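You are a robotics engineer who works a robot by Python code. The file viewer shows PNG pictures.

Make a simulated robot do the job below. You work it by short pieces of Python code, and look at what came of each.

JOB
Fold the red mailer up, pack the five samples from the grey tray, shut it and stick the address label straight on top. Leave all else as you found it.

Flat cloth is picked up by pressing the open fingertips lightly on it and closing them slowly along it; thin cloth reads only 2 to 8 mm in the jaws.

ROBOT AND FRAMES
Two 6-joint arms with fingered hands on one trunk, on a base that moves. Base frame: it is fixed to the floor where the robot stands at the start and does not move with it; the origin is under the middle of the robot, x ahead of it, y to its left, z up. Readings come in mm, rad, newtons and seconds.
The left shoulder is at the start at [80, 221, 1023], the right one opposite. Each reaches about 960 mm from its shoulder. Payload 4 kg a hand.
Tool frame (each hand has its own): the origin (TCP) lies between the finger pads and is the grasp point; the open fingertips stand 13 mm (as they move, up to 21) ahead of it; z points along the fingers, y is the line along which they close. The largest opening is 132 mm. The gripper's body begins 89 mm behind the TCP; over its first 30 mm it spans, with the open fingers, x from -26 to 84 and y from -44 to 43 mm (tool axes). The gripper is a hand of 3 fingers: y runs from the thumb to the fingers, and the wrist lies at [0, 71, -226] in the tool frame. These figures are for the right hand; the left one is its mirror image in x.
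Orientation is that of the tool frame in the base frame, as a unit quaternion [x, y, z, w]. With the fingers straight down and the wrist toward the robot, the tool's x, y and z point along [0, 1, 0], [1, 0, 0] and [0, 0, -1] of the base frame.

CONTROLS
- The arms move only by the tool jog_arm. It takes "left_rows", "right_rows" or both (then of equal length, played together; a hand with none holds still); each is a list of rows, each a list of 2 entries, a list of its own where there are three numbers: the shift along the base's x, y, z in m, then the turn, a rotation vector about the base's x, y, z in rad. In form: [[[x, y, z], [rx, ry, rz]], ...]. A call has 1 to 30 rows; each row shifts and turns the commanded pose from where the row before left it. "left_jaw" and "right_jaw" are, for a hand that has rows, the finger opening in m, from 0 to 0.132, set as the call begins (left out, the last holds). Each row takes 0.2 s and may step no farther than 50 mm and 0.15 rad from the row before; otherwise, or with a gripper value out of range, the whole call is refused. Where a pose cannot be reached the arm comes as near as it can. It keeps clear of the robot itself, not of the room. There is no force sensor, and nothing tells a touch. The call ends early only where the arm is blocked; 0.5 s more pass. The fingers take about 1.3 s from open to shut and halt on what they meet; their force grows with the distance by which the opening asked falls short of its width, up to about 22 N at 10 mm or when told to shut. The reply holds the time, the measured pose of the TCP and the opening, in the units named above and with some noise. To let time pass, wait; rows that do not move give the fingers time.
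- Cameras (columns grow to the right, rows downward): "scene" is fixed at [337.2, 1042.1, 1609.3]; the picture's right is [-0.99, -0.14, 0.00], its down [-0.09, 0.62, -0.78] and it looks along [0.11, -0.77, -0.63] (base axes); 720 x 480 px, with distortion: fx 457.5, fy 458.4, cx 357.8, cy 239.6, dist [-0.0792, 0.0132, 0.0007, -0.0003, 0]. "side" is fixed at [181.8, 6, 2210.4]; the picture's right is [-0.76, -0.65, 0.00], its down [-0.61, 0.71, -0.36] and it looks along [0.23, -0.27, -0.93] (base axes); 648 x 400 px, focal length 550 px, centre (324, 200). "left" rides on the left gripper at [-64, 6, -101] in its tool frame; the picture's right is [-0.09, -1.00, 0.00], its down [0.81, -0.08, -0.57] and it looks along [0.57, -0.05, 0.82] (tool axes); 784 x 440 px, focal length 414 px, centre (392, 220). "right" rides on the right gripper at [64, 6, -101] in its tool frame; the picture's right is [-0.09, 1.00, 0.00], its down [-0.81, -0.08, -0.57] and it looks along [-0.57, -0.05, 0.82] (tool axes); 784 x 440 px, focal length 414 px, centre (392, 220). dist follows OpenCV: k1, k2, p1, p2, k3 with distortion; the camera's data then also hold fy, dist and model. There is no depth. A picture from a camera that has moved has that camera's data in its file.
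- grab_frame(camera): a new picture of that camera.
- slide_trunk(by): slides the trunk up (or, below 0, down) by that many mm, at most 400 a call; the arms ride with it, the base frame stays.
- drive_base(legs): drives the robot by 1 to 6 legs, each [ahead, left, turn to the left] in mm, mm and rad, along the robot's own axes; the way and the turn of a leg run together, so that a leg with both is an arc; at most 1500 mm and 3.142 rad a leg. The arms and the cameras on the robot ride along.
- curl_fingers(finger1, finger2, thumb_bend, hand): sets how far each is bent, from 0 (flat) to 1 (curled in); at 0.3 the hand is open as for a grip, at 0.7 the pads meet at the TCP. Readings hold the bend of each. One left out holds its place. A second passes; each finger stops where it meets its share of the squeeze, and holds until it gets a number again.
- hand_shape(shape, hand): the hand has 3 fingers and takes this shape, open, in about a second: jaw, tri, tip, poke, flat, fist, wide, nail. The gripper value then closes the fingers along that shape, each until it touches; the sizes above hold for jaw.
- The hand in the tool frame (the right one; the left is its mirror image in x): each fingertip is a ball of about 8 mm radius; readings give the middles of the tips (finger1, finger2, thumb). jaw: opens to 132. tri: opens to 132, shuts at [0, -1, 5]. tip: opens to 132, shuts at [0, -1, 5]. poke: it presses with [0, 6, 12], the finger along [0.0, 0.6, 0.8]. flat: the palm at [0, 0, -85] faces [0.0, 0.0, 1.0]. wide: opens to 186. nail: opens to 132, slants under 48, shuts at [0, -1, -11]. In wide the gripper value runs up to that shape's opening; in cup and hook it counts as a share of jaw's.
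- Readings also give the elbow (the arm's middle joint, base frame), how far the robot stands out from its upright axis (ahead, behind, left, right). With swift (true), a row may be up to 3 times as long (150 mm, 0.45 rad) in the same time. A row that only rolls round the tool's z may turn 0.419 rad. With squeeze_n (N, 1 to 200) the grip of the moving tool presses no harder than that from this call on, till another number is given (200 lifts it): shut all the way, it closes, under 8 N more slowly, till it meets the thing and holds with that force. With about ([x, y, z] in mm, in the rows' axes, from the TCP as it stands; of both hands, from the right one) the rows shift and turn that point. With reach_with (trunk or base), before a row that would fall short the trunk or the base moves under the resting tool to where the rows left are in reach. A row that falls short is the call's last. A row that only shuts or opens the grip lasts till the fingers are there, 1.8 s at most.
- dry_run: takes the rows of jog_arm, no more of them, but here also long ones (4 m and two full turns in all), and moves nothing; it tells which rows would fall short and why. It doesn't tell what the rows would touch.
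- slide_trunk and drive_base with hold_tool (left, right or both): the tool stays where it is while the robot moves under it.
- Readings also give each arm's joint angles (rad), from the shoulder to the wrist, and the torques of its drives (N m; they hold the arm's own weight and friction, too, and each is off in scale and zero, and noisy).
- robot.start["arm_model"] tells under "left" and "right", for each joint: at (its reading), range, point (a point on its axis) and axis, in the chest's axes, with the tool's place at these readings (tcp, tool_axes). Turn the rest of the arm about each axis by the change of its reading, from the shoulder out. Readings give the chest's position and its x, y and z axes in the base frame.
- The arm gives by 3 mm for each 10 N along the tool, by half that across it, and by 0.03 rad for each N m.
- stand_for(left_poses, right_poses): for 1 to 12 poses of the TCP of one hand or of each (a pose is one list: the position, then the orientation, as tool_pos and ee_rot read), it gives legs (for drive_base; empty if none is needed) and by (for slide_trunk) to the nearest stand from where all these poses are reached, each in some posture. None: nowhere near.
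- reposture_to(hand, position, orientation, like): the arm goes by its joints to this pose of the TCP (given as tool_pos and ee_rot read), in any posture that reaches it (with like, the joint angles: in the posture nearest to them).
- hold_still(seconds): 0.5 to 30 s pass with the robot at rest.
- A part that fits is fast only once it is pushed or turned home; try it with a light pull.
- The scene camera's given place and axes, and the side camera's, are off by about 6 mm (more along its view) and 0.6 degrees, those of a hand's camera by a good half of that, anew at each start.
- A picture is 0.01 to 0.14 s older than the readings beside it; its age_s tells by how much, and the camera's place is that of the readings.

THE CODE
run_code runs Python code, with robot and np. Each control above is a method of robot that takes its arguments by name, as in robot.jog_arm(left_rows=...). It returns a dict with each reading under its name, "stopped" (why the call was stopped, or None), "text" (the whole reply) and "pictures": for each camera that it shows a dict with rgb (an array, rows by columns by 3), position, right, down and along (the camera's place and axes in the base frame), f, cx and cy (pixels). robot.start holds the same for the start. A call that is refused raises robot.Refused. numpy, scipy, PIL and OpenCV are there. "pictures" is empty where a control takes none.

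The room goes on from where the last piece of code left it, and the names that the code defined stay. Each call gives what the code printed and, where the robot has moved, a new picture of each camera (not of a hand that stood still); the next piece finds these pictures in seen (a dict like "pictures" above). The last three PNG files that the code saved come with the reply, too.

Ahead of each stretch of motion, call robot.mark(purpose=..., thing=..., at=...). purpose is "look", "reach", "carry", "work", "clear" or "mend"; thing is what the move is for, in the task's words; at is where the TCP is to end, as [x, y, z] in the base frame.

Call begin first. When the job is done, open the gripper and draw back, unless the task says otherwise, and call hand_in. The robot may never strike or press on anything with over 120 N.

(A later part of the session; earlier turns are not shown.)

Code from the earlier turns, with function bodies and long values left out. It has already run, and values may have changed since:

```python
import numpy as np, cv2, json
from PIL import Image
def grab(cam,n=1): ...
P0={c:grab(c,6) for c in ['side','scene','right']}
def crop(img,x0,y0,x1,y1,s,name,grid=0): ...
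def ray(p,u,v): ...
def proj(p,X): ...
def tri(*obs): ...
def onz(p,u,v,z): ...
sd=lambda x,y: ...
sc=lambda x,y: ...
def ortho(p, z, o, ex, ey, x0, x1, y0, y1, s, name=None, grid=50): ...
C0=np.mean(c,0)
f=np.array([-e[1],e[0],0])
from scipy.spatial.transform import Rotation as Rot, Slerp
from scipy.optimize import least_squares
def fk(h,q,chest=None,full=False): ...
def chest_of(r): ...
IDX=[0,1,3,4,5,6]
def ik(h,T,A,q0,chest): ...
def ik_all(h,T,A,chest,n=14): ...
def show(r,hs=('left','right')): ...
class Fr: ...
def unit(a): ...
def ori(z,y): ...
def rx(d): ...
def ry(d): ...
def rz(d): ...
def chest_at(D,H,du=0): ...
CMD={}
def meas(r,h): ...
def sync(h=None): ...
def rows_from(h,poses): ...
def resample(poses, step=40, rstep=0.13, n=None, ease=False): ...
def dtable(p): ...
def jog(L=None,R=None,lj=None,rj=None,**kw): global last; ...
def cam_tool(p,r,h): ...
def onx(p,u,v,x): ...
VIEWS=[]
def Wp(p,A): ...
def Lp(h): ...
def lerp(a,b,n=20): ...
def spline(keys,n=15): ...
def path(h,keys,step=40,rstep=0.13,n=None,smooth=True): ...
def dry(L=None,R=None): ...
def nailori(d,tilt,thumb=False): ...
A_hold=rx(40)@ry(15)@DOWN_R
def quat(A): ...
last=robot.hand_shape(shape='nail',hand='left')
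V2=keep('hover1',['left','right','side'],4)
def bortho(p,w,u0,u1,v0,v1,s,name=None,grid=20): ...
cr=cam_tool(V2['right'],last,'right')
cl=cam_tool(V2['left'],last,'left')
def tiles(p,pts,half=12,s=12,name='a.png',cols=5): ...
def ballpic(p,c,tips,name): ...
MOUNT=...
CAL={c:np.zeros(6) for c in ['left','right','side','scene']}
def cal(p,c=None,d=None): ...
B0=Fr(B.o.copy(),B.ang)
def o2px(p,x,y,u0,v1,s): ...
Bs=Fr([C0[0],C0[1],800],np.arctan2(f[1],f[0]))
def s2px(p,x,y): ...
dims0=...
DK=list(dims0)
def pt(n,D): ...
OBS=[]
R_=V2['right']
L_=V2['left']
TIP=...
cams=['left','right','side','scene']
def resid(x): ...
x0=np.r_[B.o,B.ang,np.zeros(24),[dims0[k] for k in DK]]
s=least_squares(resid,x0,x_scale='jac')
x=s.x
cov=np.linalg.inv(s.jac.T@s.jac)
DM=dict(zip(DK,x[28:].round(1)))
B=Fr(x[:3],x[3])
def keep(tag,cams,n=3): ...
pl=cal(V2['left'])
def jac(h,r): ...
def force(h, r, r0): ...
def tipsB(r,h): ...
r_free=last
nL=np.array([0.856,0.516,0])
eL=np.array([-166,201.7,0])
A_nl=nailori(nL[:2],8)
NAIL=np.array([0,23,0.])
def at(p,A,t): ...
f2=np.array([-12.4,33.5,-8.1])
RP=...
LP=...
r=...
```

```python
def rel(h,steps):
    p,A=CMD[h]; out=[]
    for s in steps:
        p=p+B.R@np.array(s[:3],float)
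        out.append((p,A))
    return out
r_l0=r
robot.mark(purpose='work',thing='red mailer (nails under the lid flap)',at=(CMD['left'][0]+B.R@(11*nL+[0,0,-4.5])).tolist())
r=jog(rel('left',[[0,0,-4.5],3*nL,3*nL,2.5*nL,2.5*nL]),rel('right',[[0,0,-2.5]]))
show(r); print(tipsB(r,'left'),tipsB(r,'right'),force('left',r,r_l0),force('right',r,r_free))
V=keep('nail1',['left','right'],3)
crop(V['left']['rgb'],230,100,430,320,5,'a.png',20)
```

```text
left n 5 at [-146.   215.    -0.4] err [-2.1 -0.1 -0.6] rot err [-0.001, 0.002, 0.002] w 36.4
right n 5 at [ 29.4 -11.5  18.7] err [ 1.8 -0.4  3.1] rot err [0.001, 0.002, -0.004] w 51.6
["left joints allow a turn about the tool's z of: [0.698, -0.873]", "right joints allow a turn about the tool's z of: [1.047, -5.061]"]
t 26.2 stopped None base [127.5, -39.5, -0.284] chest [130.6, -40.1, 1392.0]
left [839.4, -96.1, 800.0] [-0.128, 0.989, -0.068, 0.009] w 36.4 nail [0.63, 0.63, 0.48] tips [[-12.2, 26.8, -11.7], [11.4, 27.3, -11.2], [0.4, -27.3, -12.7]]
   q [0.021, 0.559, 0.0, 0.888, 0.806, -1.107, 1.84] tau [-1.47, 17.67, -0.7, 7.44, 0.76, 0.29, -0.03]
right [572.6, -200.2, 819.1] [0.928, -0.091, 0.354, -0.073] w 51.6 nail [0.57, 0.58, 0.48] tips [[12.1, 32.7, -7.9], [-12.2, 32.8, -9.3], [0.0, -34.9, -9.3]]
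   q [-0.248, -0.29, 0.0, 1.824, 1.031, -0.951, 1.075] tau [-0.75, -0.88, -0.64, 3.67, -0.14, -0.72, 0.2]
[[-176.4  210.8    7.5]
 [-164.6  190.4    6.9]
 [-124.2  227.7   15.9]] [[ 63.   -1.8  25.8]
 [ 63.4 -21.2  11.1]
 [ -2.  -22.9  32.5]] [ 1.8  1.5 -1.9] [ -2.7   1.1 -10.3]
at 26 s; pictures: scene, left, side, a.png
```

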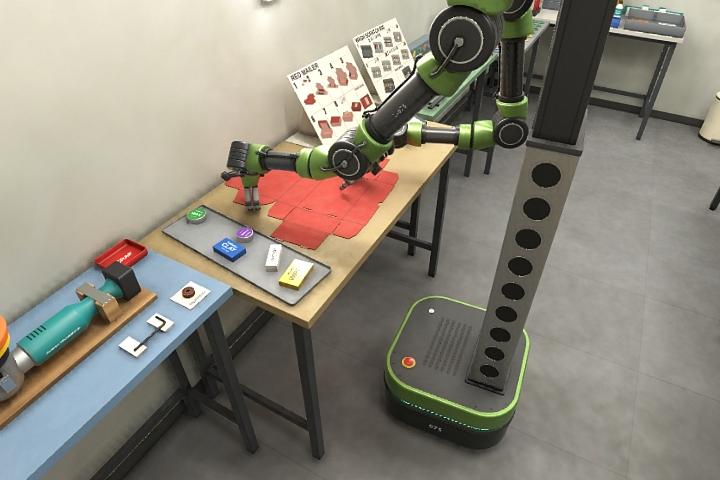

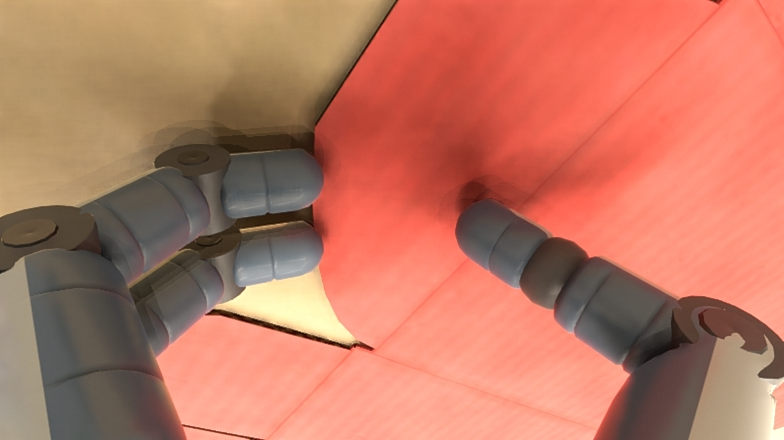

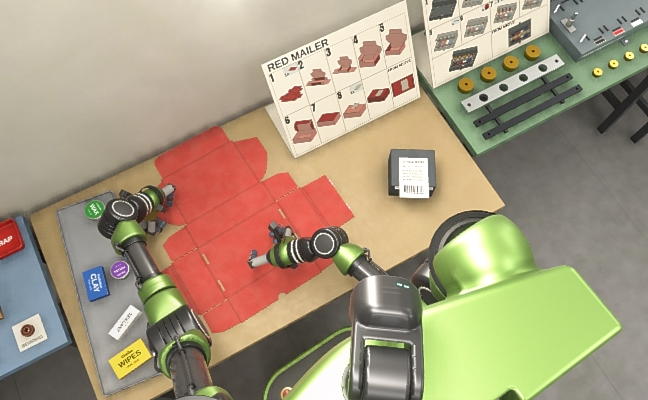

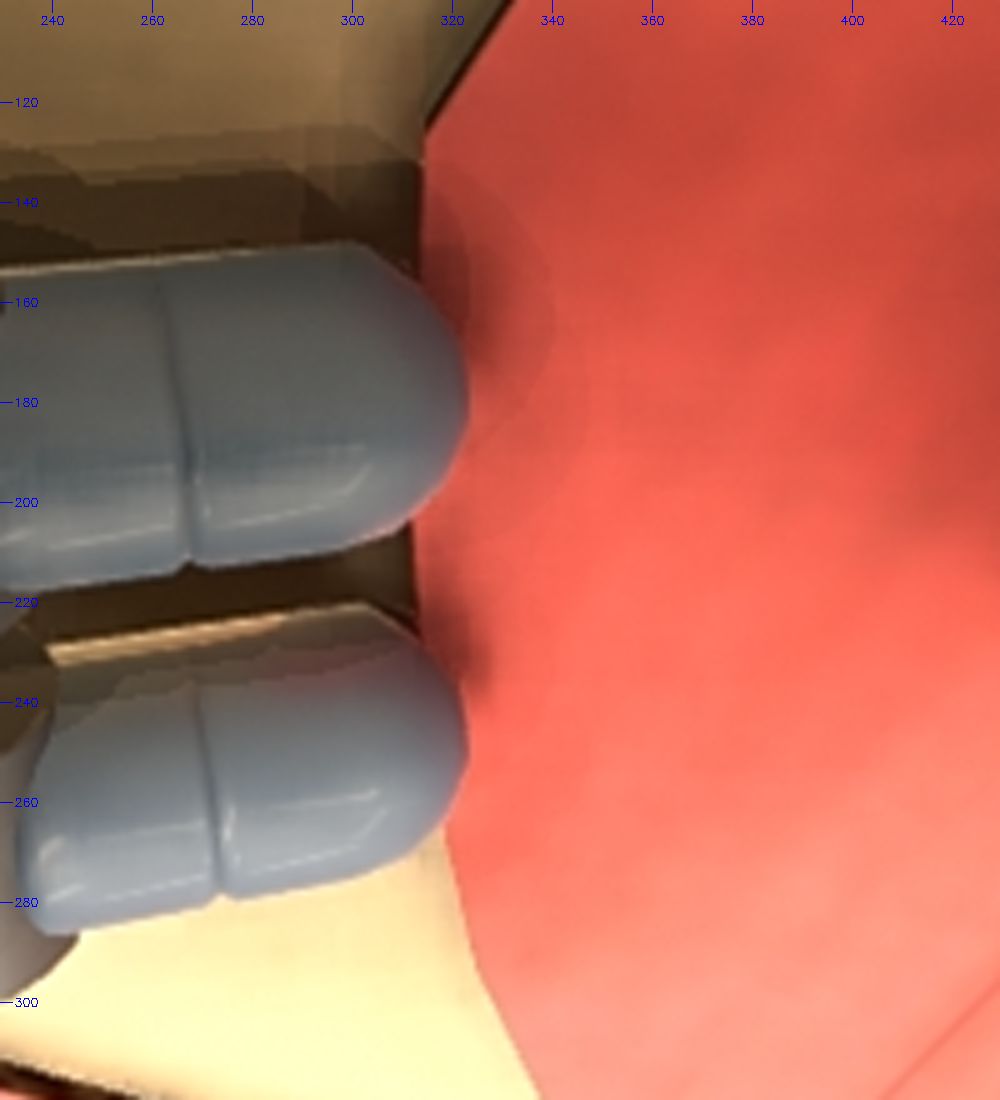

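```python
def overlay(p,polys,name=None,s=2,box=None,col=(0,255,0),fr=None):
    fr=fr or B
    im=cv2.resize(p['rgb'],None,fx=s,fy=s,interpolation=cv2.INTER_CUBIC)
    for k,P_ in enumerate(polys):
        P_=np.array(P_,float); pts=np.vstack([np.linspace(a,b,max(2,int(np.linalg.norm(a-b)/3))) for a,b in zip(P_[:-1],P_[1:])])
        Wd=fr.W(pts); ok=(Wd-p['position'])@p['along']>10
        for x in proj(p,Wd[ok]) if ok.any() else []:
            if abs(x).max()<3000: cv2.circle(im,tuple(((x+0.5)*s-0.5).round().astype(int)),1,col[k] if isinstance(col,list) else col,-1)
    if box: im=im[box[1]*s:box[3]*s,box[0]*s:box[2]*s]
    if name: Image.fromarray(im).save(name)
    return im
dust=[(-113,157),(-124,159),(-135.5,165),(-146,173.5),(-156.5,186),(-167,203),(-178.5,222.5),(-178.5,279.7),(-113,302),(-113,157)]
ear=[(-121,82),(-121,152.3),(-172,149),(-195.8,136.5),(-195.8,86)]
overlay(V['left'],[[(u,v,2) for u,v in dust],[(u,v,2) for u,v in ear]],'a.png')
overlay(V['right'],[[(s_*117.4+a,b,2) for a,b in [(-2.2,25.2),(2.2,25.2),(2.2,58.2),(-2.2,58.2),(-2.2,25.2)]] for s_ in (1,-1)],'b.png')
```

```text
at 26 s; pictures: a.png, b.png
```

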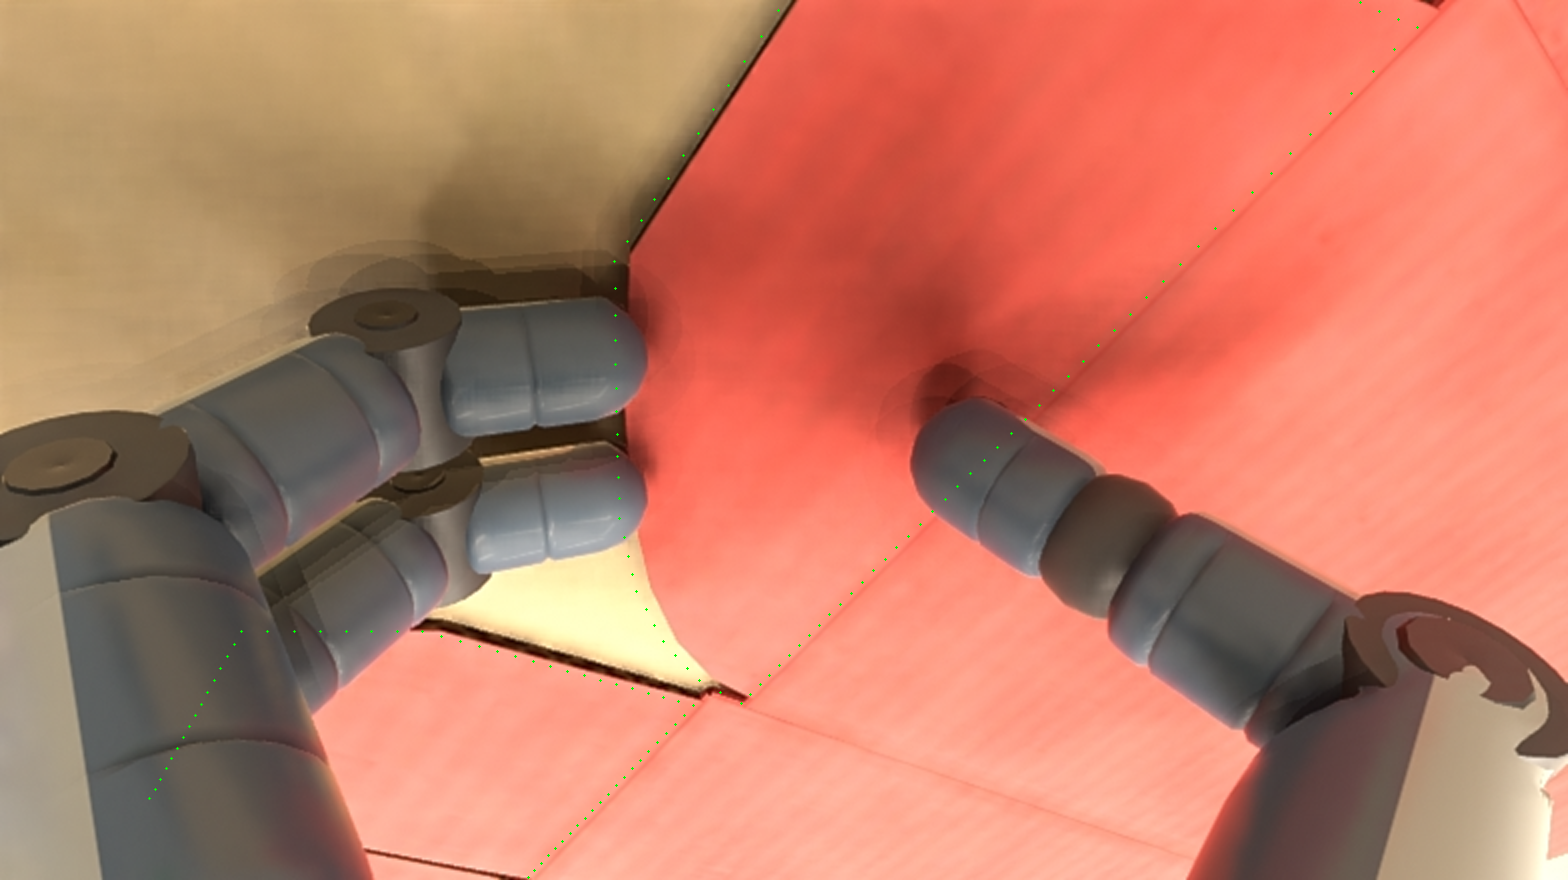

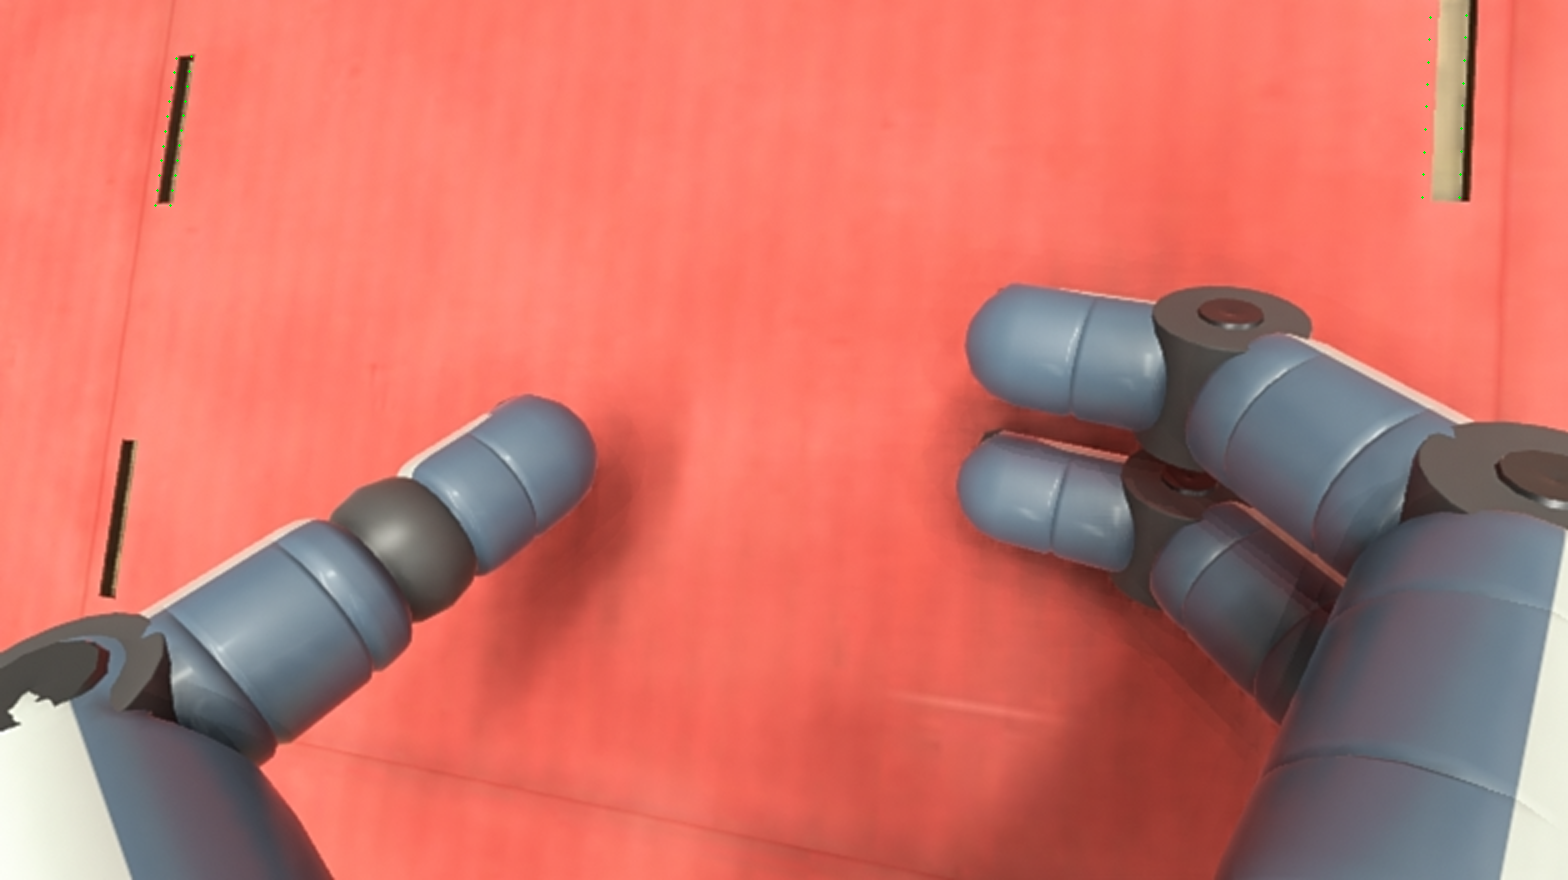

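```python
r_l1=r
r=jog(rel('left',[[0,0,-2.5],[0,0,0],1.0*nL,1.0*nL]),rel('right',[[0,0,-1.5]]))
show(r); print(tipsB(r,'left'),tipsB(r,'right'),force('left',r,r_l0),force('right',r,r_free))
V=keep('nail1b',['left'],3)
overlay(V['left'],[[(u,v,2) for u,v in dust],[(u,v,2) for u,v in ear]],'a.png')
```

```text
left n 4 at [-145.2  216.4    0.3] err [-3.   0.4  2.6] rot err [0.0, 0.005, -0.0] w 35.7
right n 4 at [ 28.8 -11.6  18.8] err [ 1.2 -0.6  4.7] rot err [0.005, -0.005, -0.002] w 51.6
["left joints allow a turn about the tool's z of: [0.698, -0.873]", "right joints allow a turn about the tool's z of: [1.047, -5.061]"]
t 27.2 stopped None base [127.5, -39.5, -0.284] chest [130.1, -40.1, 1392.9]
left [840.6, -97.3, 800.7] [-0.127, 0.99, -0.067, 0.01] w 35.7 nail [0.63, 0.63, 0.48] tips [[-12.1, 25.7, -10.7], [11.4, 27.3, -11.2], [0.4, -27.3, -12.7]]
   q [0.017, 0.562, 0.0, 0.881, 0.805, -1.101, 1.84] tau [-3.32, 16.05, -0.57, 6.21, 0.95, 0.35, 0.02]
right [572.6, -199.6, 819.2] [0.928, -0.089, 0.355, -0.07] w 51.6 nail [0.57, 0.58, 0.48] tips [[12.1, 32.7, -7.9], [-12.2, 32.8, -9.3], [0.0, -34.9, -9.3]]
   q [-0.25, -0.29, 0.0, 1.822, 1.03, -0.949, 1.072] tau [-0.16, -3.83, -0.85, 1.36, -0.31, -1.15, 0.49]
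[[-174.5  212.9    7.4]
 [-163.8  191.9    7.7]
 [-123.3  229.1   16.6]] [[ 62.4  -1.9  26.1]
 [ 62.9 -21.3  11.4]
 [ -2.6 -23.2  32.4]] [ 4.7  3.  -6.2] [ -1.8  -0.8 -13.3]
at 27 s; pictures: scene, side, a.png
```

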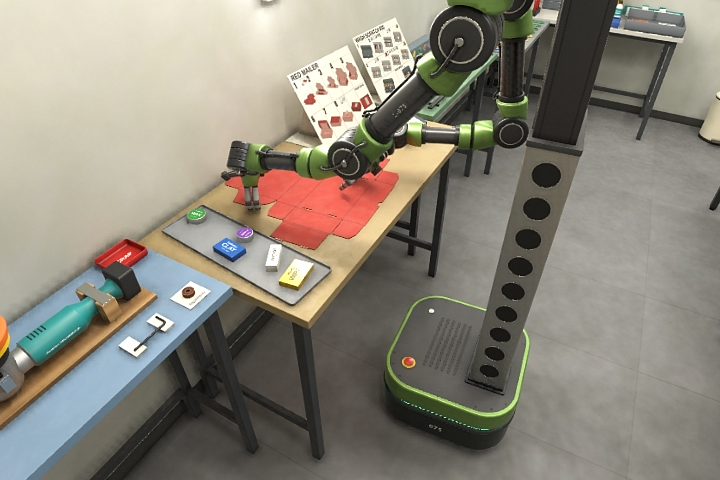

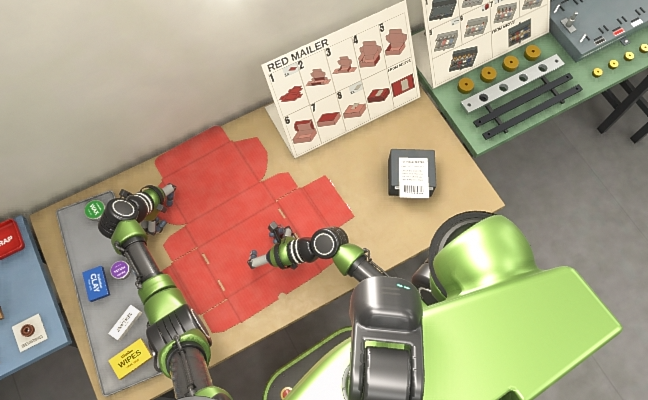

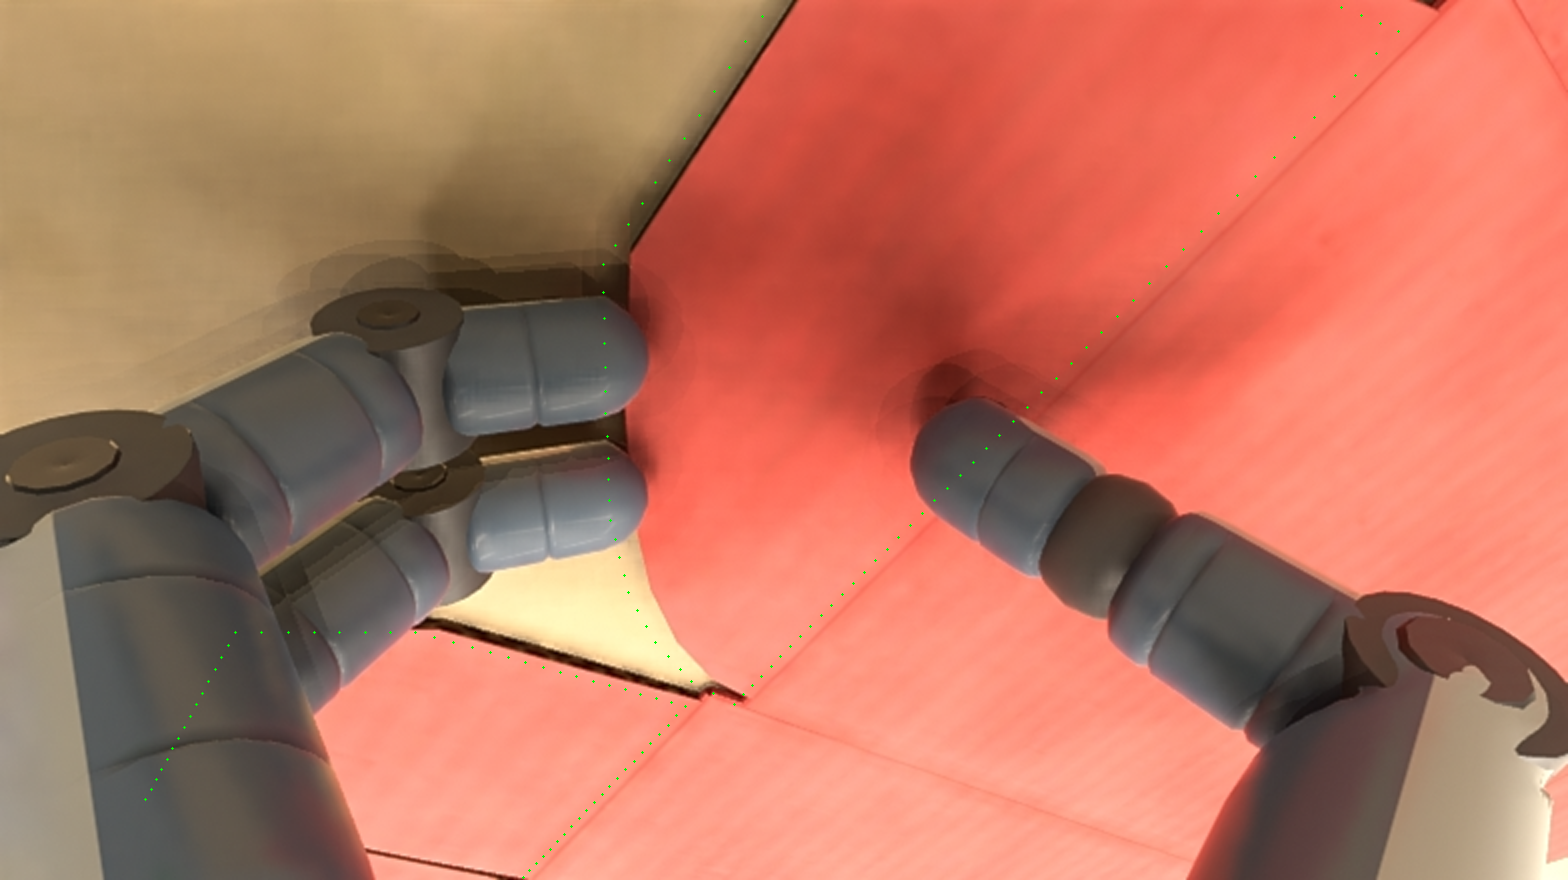

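```python
robot.mark(purpose='work',thing='red mailer (lift the lid side)',at=(CMD['left'][0]+[0,0,16]).tolist())
up=np.array([0,0,1.])
r=jog(rel('left',[2.5*up+0.3*nL,2*up+0.3*nL,3*up+0.3*nL,4*up+0.5*nL,4*up+0.7*nL]))
print(tipsB(r,'left'),force('left',r,r_l0),r['left_fingertips'])
V=keep('nail1c',['left','right'],3)
overlay(V['left'],[[(u,v,2) for u,v in dust],[(u,v,2) for u,v in ear]],'a.png')
```

```text
left n 5 at [-141.5  217.9   11.7] err [-1.   0.7 -1.5] rot err [0.002, -0.003, -0.0] w 35.1
["left joints allow a turn about the tool's z of: [0.698, -0.873]"]
[[-169.8  214.    19.4]
 [-157.1  194.6   18.9]
 [-119.7  230.5   28.2]] [-0.8 -1.1  1.9] [[-11.3, 24.9, -11.4], [11.9, 24.1, -10.8], [0.4, -27.3, -12.7]]
at 29 s; pictures: scene, left, side, a.png
```

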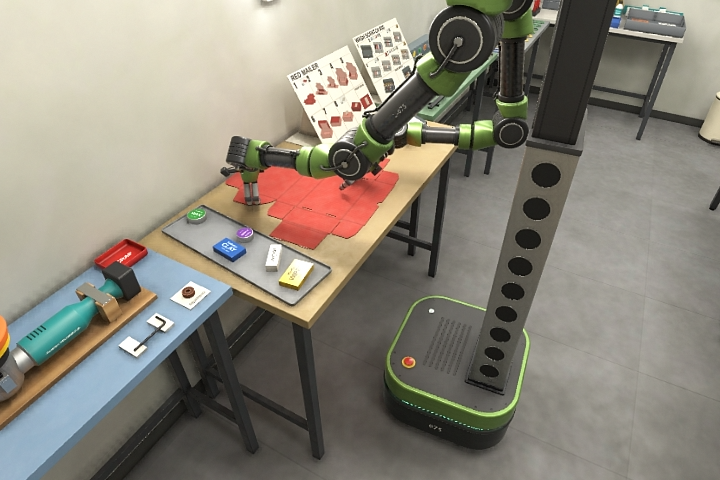

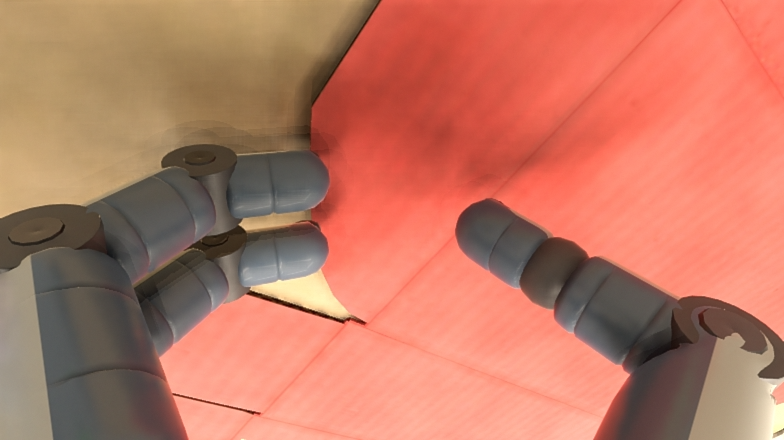

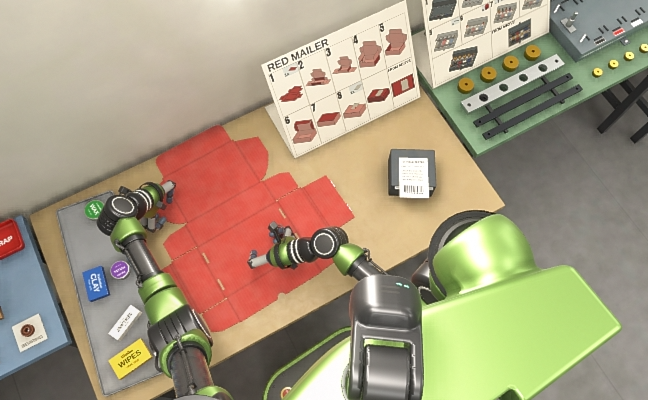

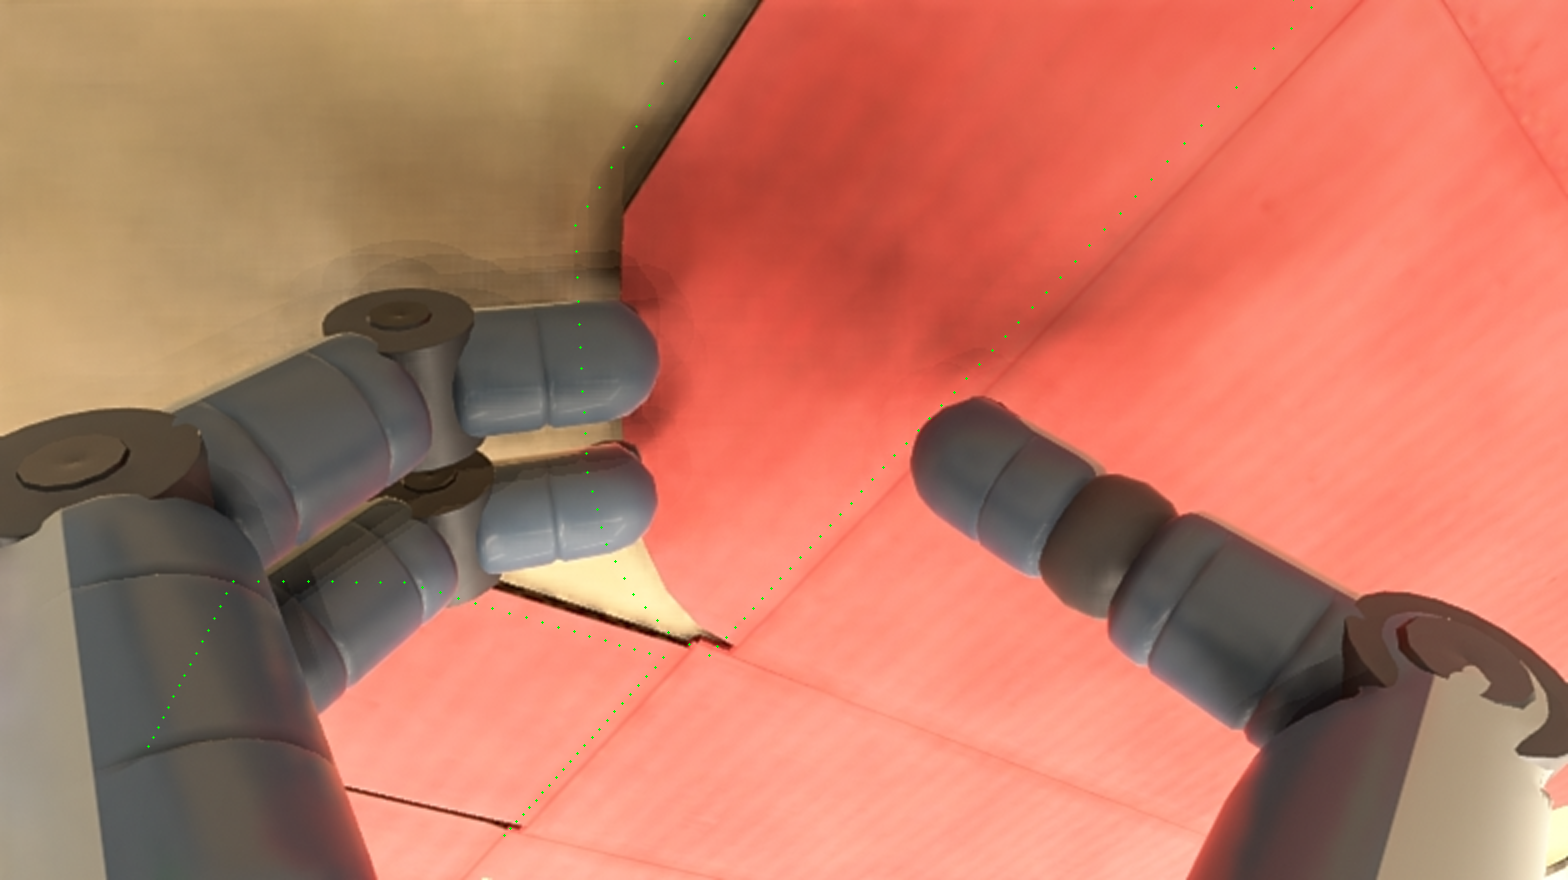

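```python
def T4(R=np.eye(3),t=(0,0,0)):
    M=np.eye(4); M[:3,:3]=R; M[:3,3]=t; return M
def ap(M,P): P=np.array(P,float); P=np.c_[P,np.zeros(len(P))] if P.shape[1]==2 else P; return P@M[:3,:3].T+M[:3,3]
# each panel: local x along the hinge, y away from it, z = inner face
EAR=[(3.2,0),(73,0),(69.8,51),(57,74.5),(7,74.5),(3.2,70)]
DUST=[(3,0),(148,0),(125.6,65.5),(68.4,65.5),(49,54),(32,43.5),(19.4,33),(11,22.5),(5,11)]
def panels(a):
    g=lambda k:a.get(k,0.); P={}; M0=T4(t=(0,0,1))
    if g('tip'):
        M0=T4(t=(0,a['ve'],0))@T4(rx(g('tip')))@T4(t=(0,-a['ve'],0))@M0
    def child(M,o,ang,fold): return M@T4(rz(ang),(o[0],o[1],0))@T4(rx(fold))
    rect=lambda h,l:[(-h,0),(h,0),(h,l),(-h,l)]
    P['base']=(M0,[(-123.6,-79.2),(123.6,-79.2),(123.6,79.2),(-123.6,79.2)])
    for n,o,ang in (('B',(0,79.2),0),('F',(0,-79.2),180)):
        M=child(M0,o,ang,g(n)); P[n]=(M,rect(121.3,75))
        for sgn in (1,-1):
            side='R' if (sgn==1)==(n=='B') else 'L'
            P['e'+n+side]=(child(M,(sgn*121.3,0),-90*sgn,g('e'+n+side)),[(-sgn*x,y) for x,y in EAR])
    M=child(P['B'][0],(0,75),0,g('lid')); P['lid']=(M,rect(113,155.5))
    P['tuck']=(child(M,(0,155.5),0,g('tuck')),[(-108.5,0),(108.5,0),(108.5,50),(103,63),(90,68.5),(-90,68.5),(-103,63),(-108.5,50)])
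    for sgn,side in ((1,'R'),(-1,'L')):
        P['d'+side]=(child(M,(sgn*113,0),-90*sgn,g('d'+side)),[(-sgn*x,y) for x,y in DUST])
        Mo=child(M0,(sgn*123.6,0),-90*sgn,g('o'+side)); P['o'+side]=(Mo,rect(80,75.7))
        Ms=child(Mo,(0,75.7),0,g('s'+side)); P['s'+side]=(Ms,rect(76,6.7))
        P['i'+side]=(child(Ms,(0,6.7),0,g('i'+side)),[(-76,0),(76,0),(73.6,72.6),(-73.6,72.6)])
    return P
def polys(a,only=None,dz=1):
    return [ap(M,[(x,y,dz) for x,y in list(p)+[p[0]]]) for k,(M,p) in panels(a).items() if only is None or k in only]
HINGE={'base':[0,1,2,3],'B':[0,1,2,3],'F':[0,1,3],'lid':[0,1,2,3],'oL':[0,2],'oR':[0,2],'sL':[0,2],'sR':[0,2]}
def outline(a,only=None,off=0.):
    pts=[];nrm=[]
    for k,(M,p) in panels(a).items():
        if only and k not in only: continue
        p=np.array(p,float); c=p.mean(0)
        for i in range(len(p)):
            if i in HINGE.get(k,[0]): continue
            A_,B_=p[i],p[(i+1)%len(p)]; L=np.linalg.norm(B_-A_); n=np.array([(B_-A_)[1],-(B_-A_)[0]])/L
            if n@(A_-c)<0: n=-n
            m=max(1,int(L/4)); q=A_+(B_-A_)*((np.arange(m)+.5)/m)[:,None]
            pts.append(ap(M,q)); nrm.append(ap(M,q+n)-ap(M,q))
    return np.vstack(pts),np.vstack(nrm)
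from scipy.ndimage import map_coordinates, gaussian_filter
from scipy.optimize import minimize
def redness(p):
    I=p['rgb'].astype(float)+4; x=(I[...,0]-I[...,1])/(I[...,0]+I[...,1]); return np.clip((x-0.1)/0.22,0,1)
def fit(views,a,keys,fr=None,pose=True,only=None,sig=(3,1.5,0.7)):
    fr=fr or B; a=dict(a); x=np.r_[0,0,0,[a.get(k,0.) for k in keys]]; reds=[redness(p) for p in views]
    def mk(x):
        aa=dict(a); aa.update(zip(keys,x[3:])); return (Fr(fr.W([x[0],x[1],0]),fr.ang+np.radians(x[2]/4)) if pose else fr),aa
    for s_ in sig:
        G=[gaussian_filter(r_,s_*(1 if p['cam'] in('side','scene') else 3)) for r_,p in zip(reds,views)]
        def cost(x):
            F,aa=mk(x); P_,N_=outline(aa,only); tot=0
            for p,g in zip(views,G):
                Wd=F.W(P_); ok=(Wd-p['position'])@p['along']>20
                u0=proj(p,Wd[ok]); n=proj(p,F.W(P_+N_)[ok])-u0; t=proj(p,F.W(P_)[ok])
                n/=np.linalg.norm(n,axis=1)[:,None]+1e-9; k=s_*(1 if p['cam'] in('side','scene') else 3)*1.2
                ins=(u0[:,0]>3)&(u0[:,1]>3)&(u0[:,0]<g.shape[1]-4)&(u0[:,1]<g.shape[0]-4)
                sm=lambda u:map_coordinates(g,u[:,::-1].T,order=1,mode='nearest')
                tot-=((sm(u0-k*n)-sm(u0+k*n))*ins).sum()
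            return tot
        n=len(x); res=minimize(cost,x,method='Nelder-Mead',options=dict(initial_simplex=np.vstack([x,x+np.eye(n)*s_*1.5]),xatol=0.1,fatol=0.02,maxfev=120*n)); x=res.x
    F,aa=mk(x); print('fit',x[:2].round(1),'yaw',round(x[2]/4,2),{k:round(aa[k],1) for k in keys},round(res.fun,1)); return F,aa
V=keep('afternail',['side','scene','left','right'],3)
F1,a1=fit([V['side'],V['left'],V['scene']],{},['dL'])
overlay(V['side'],polys(a1),'a.png',4,(120,110,380,350),fr=F1)
overlay(V['left'],polys(a1),'b.png',2,fr=F1)
bortho(cal(P0['side']),0,-420,420,-290,-130,1.8,'c.png')
```

```text
fit [0.7 2.2] yaw -0.85 {'dL': np.float64(-0.5)} -422.1
at 29 s; pictures: a.png, b.png, c.png
```

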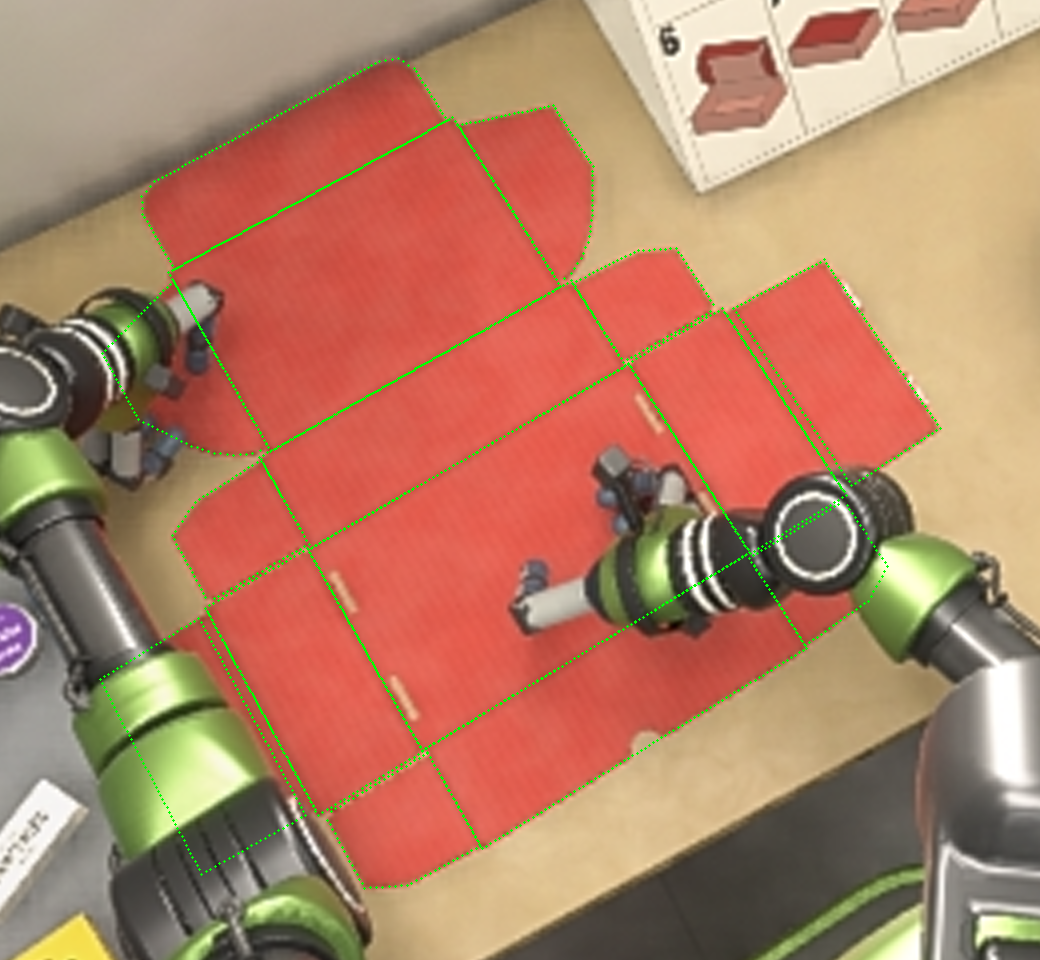

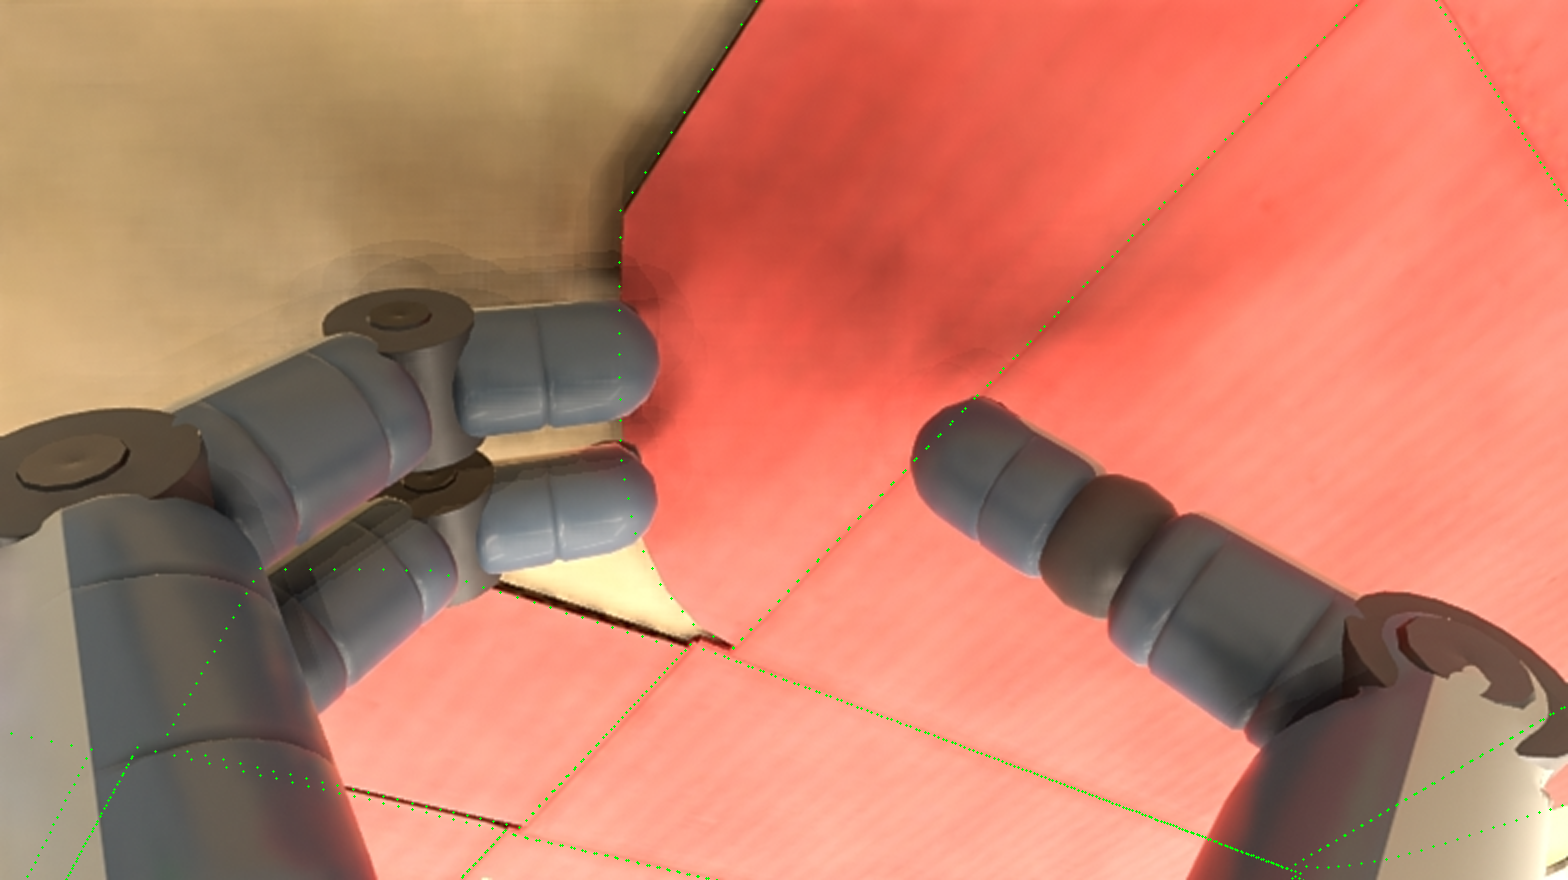

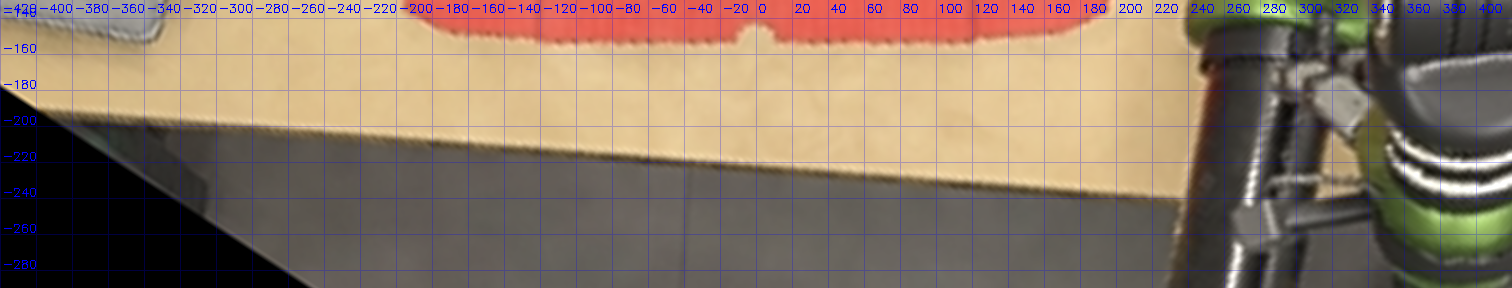

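```python
BT=Fr(B.o.copy(),B.ang)   # fixed table frame
edgeW=BT.W([[-280,-200,0],[230,-238,0]])
def edge_in(fr,u):
    a,b=fr.L(edgeW); return a[1]+(b[1]-a[1])*(u-a[0])/(b[0]-a[0])
B=F1
def ride(fn,**kw):
    # base/trunk move: commanded poses ride along
    global last
    b0=np.array(last['robot x, y, heading']); t0=last['trunk travel left (down, up)'][0]; old={h:meas(last,h) for h in CMD}
    last=fn(**kw)
    b1=np.array(last['robot x, y, heading']); Rz=rz(np.degrees(b1[2]-b0[2])); dz=t0-last['trunk travel left (down, up)'][0]
    for h in CMD:
        if kw.get('hold_tool') in (h,'both'): continue
        p,A=CMD[h]; CMD[h]=(Rz@(p-np.r_[b0[:2],0])+np.r_[b1[:2],dz],Rz@A)
    print('stopped',last['stopped'],b1,[ (h,((meas(last,h)[0]-CMD[h][0])@B.R).round(1)) for h in CMD]); return last
robot.mark(purpose='work',thing='red mailer (slide it to the table edge)',at=(meas(last,'right')[0]-179*B.R[:,1]).tolist())
r=ride(robot.drive_base,legs=[[-179,0,0]])
print(force('right',r,r_free))
V=keep('slid',['side','scene','left','right'],3)
F2,a1=fit([V['side'],V['left'],V['scene']],{},[],fr=Fr(B.W([0,-179,0]),B.ang),sig=(5,3,1.5,0.7))
print([round(edge_in(F2,u),1) for u in (-260,0,62,260)])
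overlay(V['side'],polys(a1),'a.png',4,(140,150,410,400),fr=F2)
```

```text
stopped None [-41.4   12.2   -0.29] [('left', array([-0.9, -2. , -0.2])), ('right', array([ 4.4, -1.6,  3.6]))]
[ -5.7   0.2 -11.7]
fit [12.8 70. ] yaw -7.86 {} -393.8
[np.float64(-135.0), np.float64(-114.8), np.float64(-110.0), np.float64(-94.5)]
at 31 s; pictures: scene, right, left, side, a.png
```

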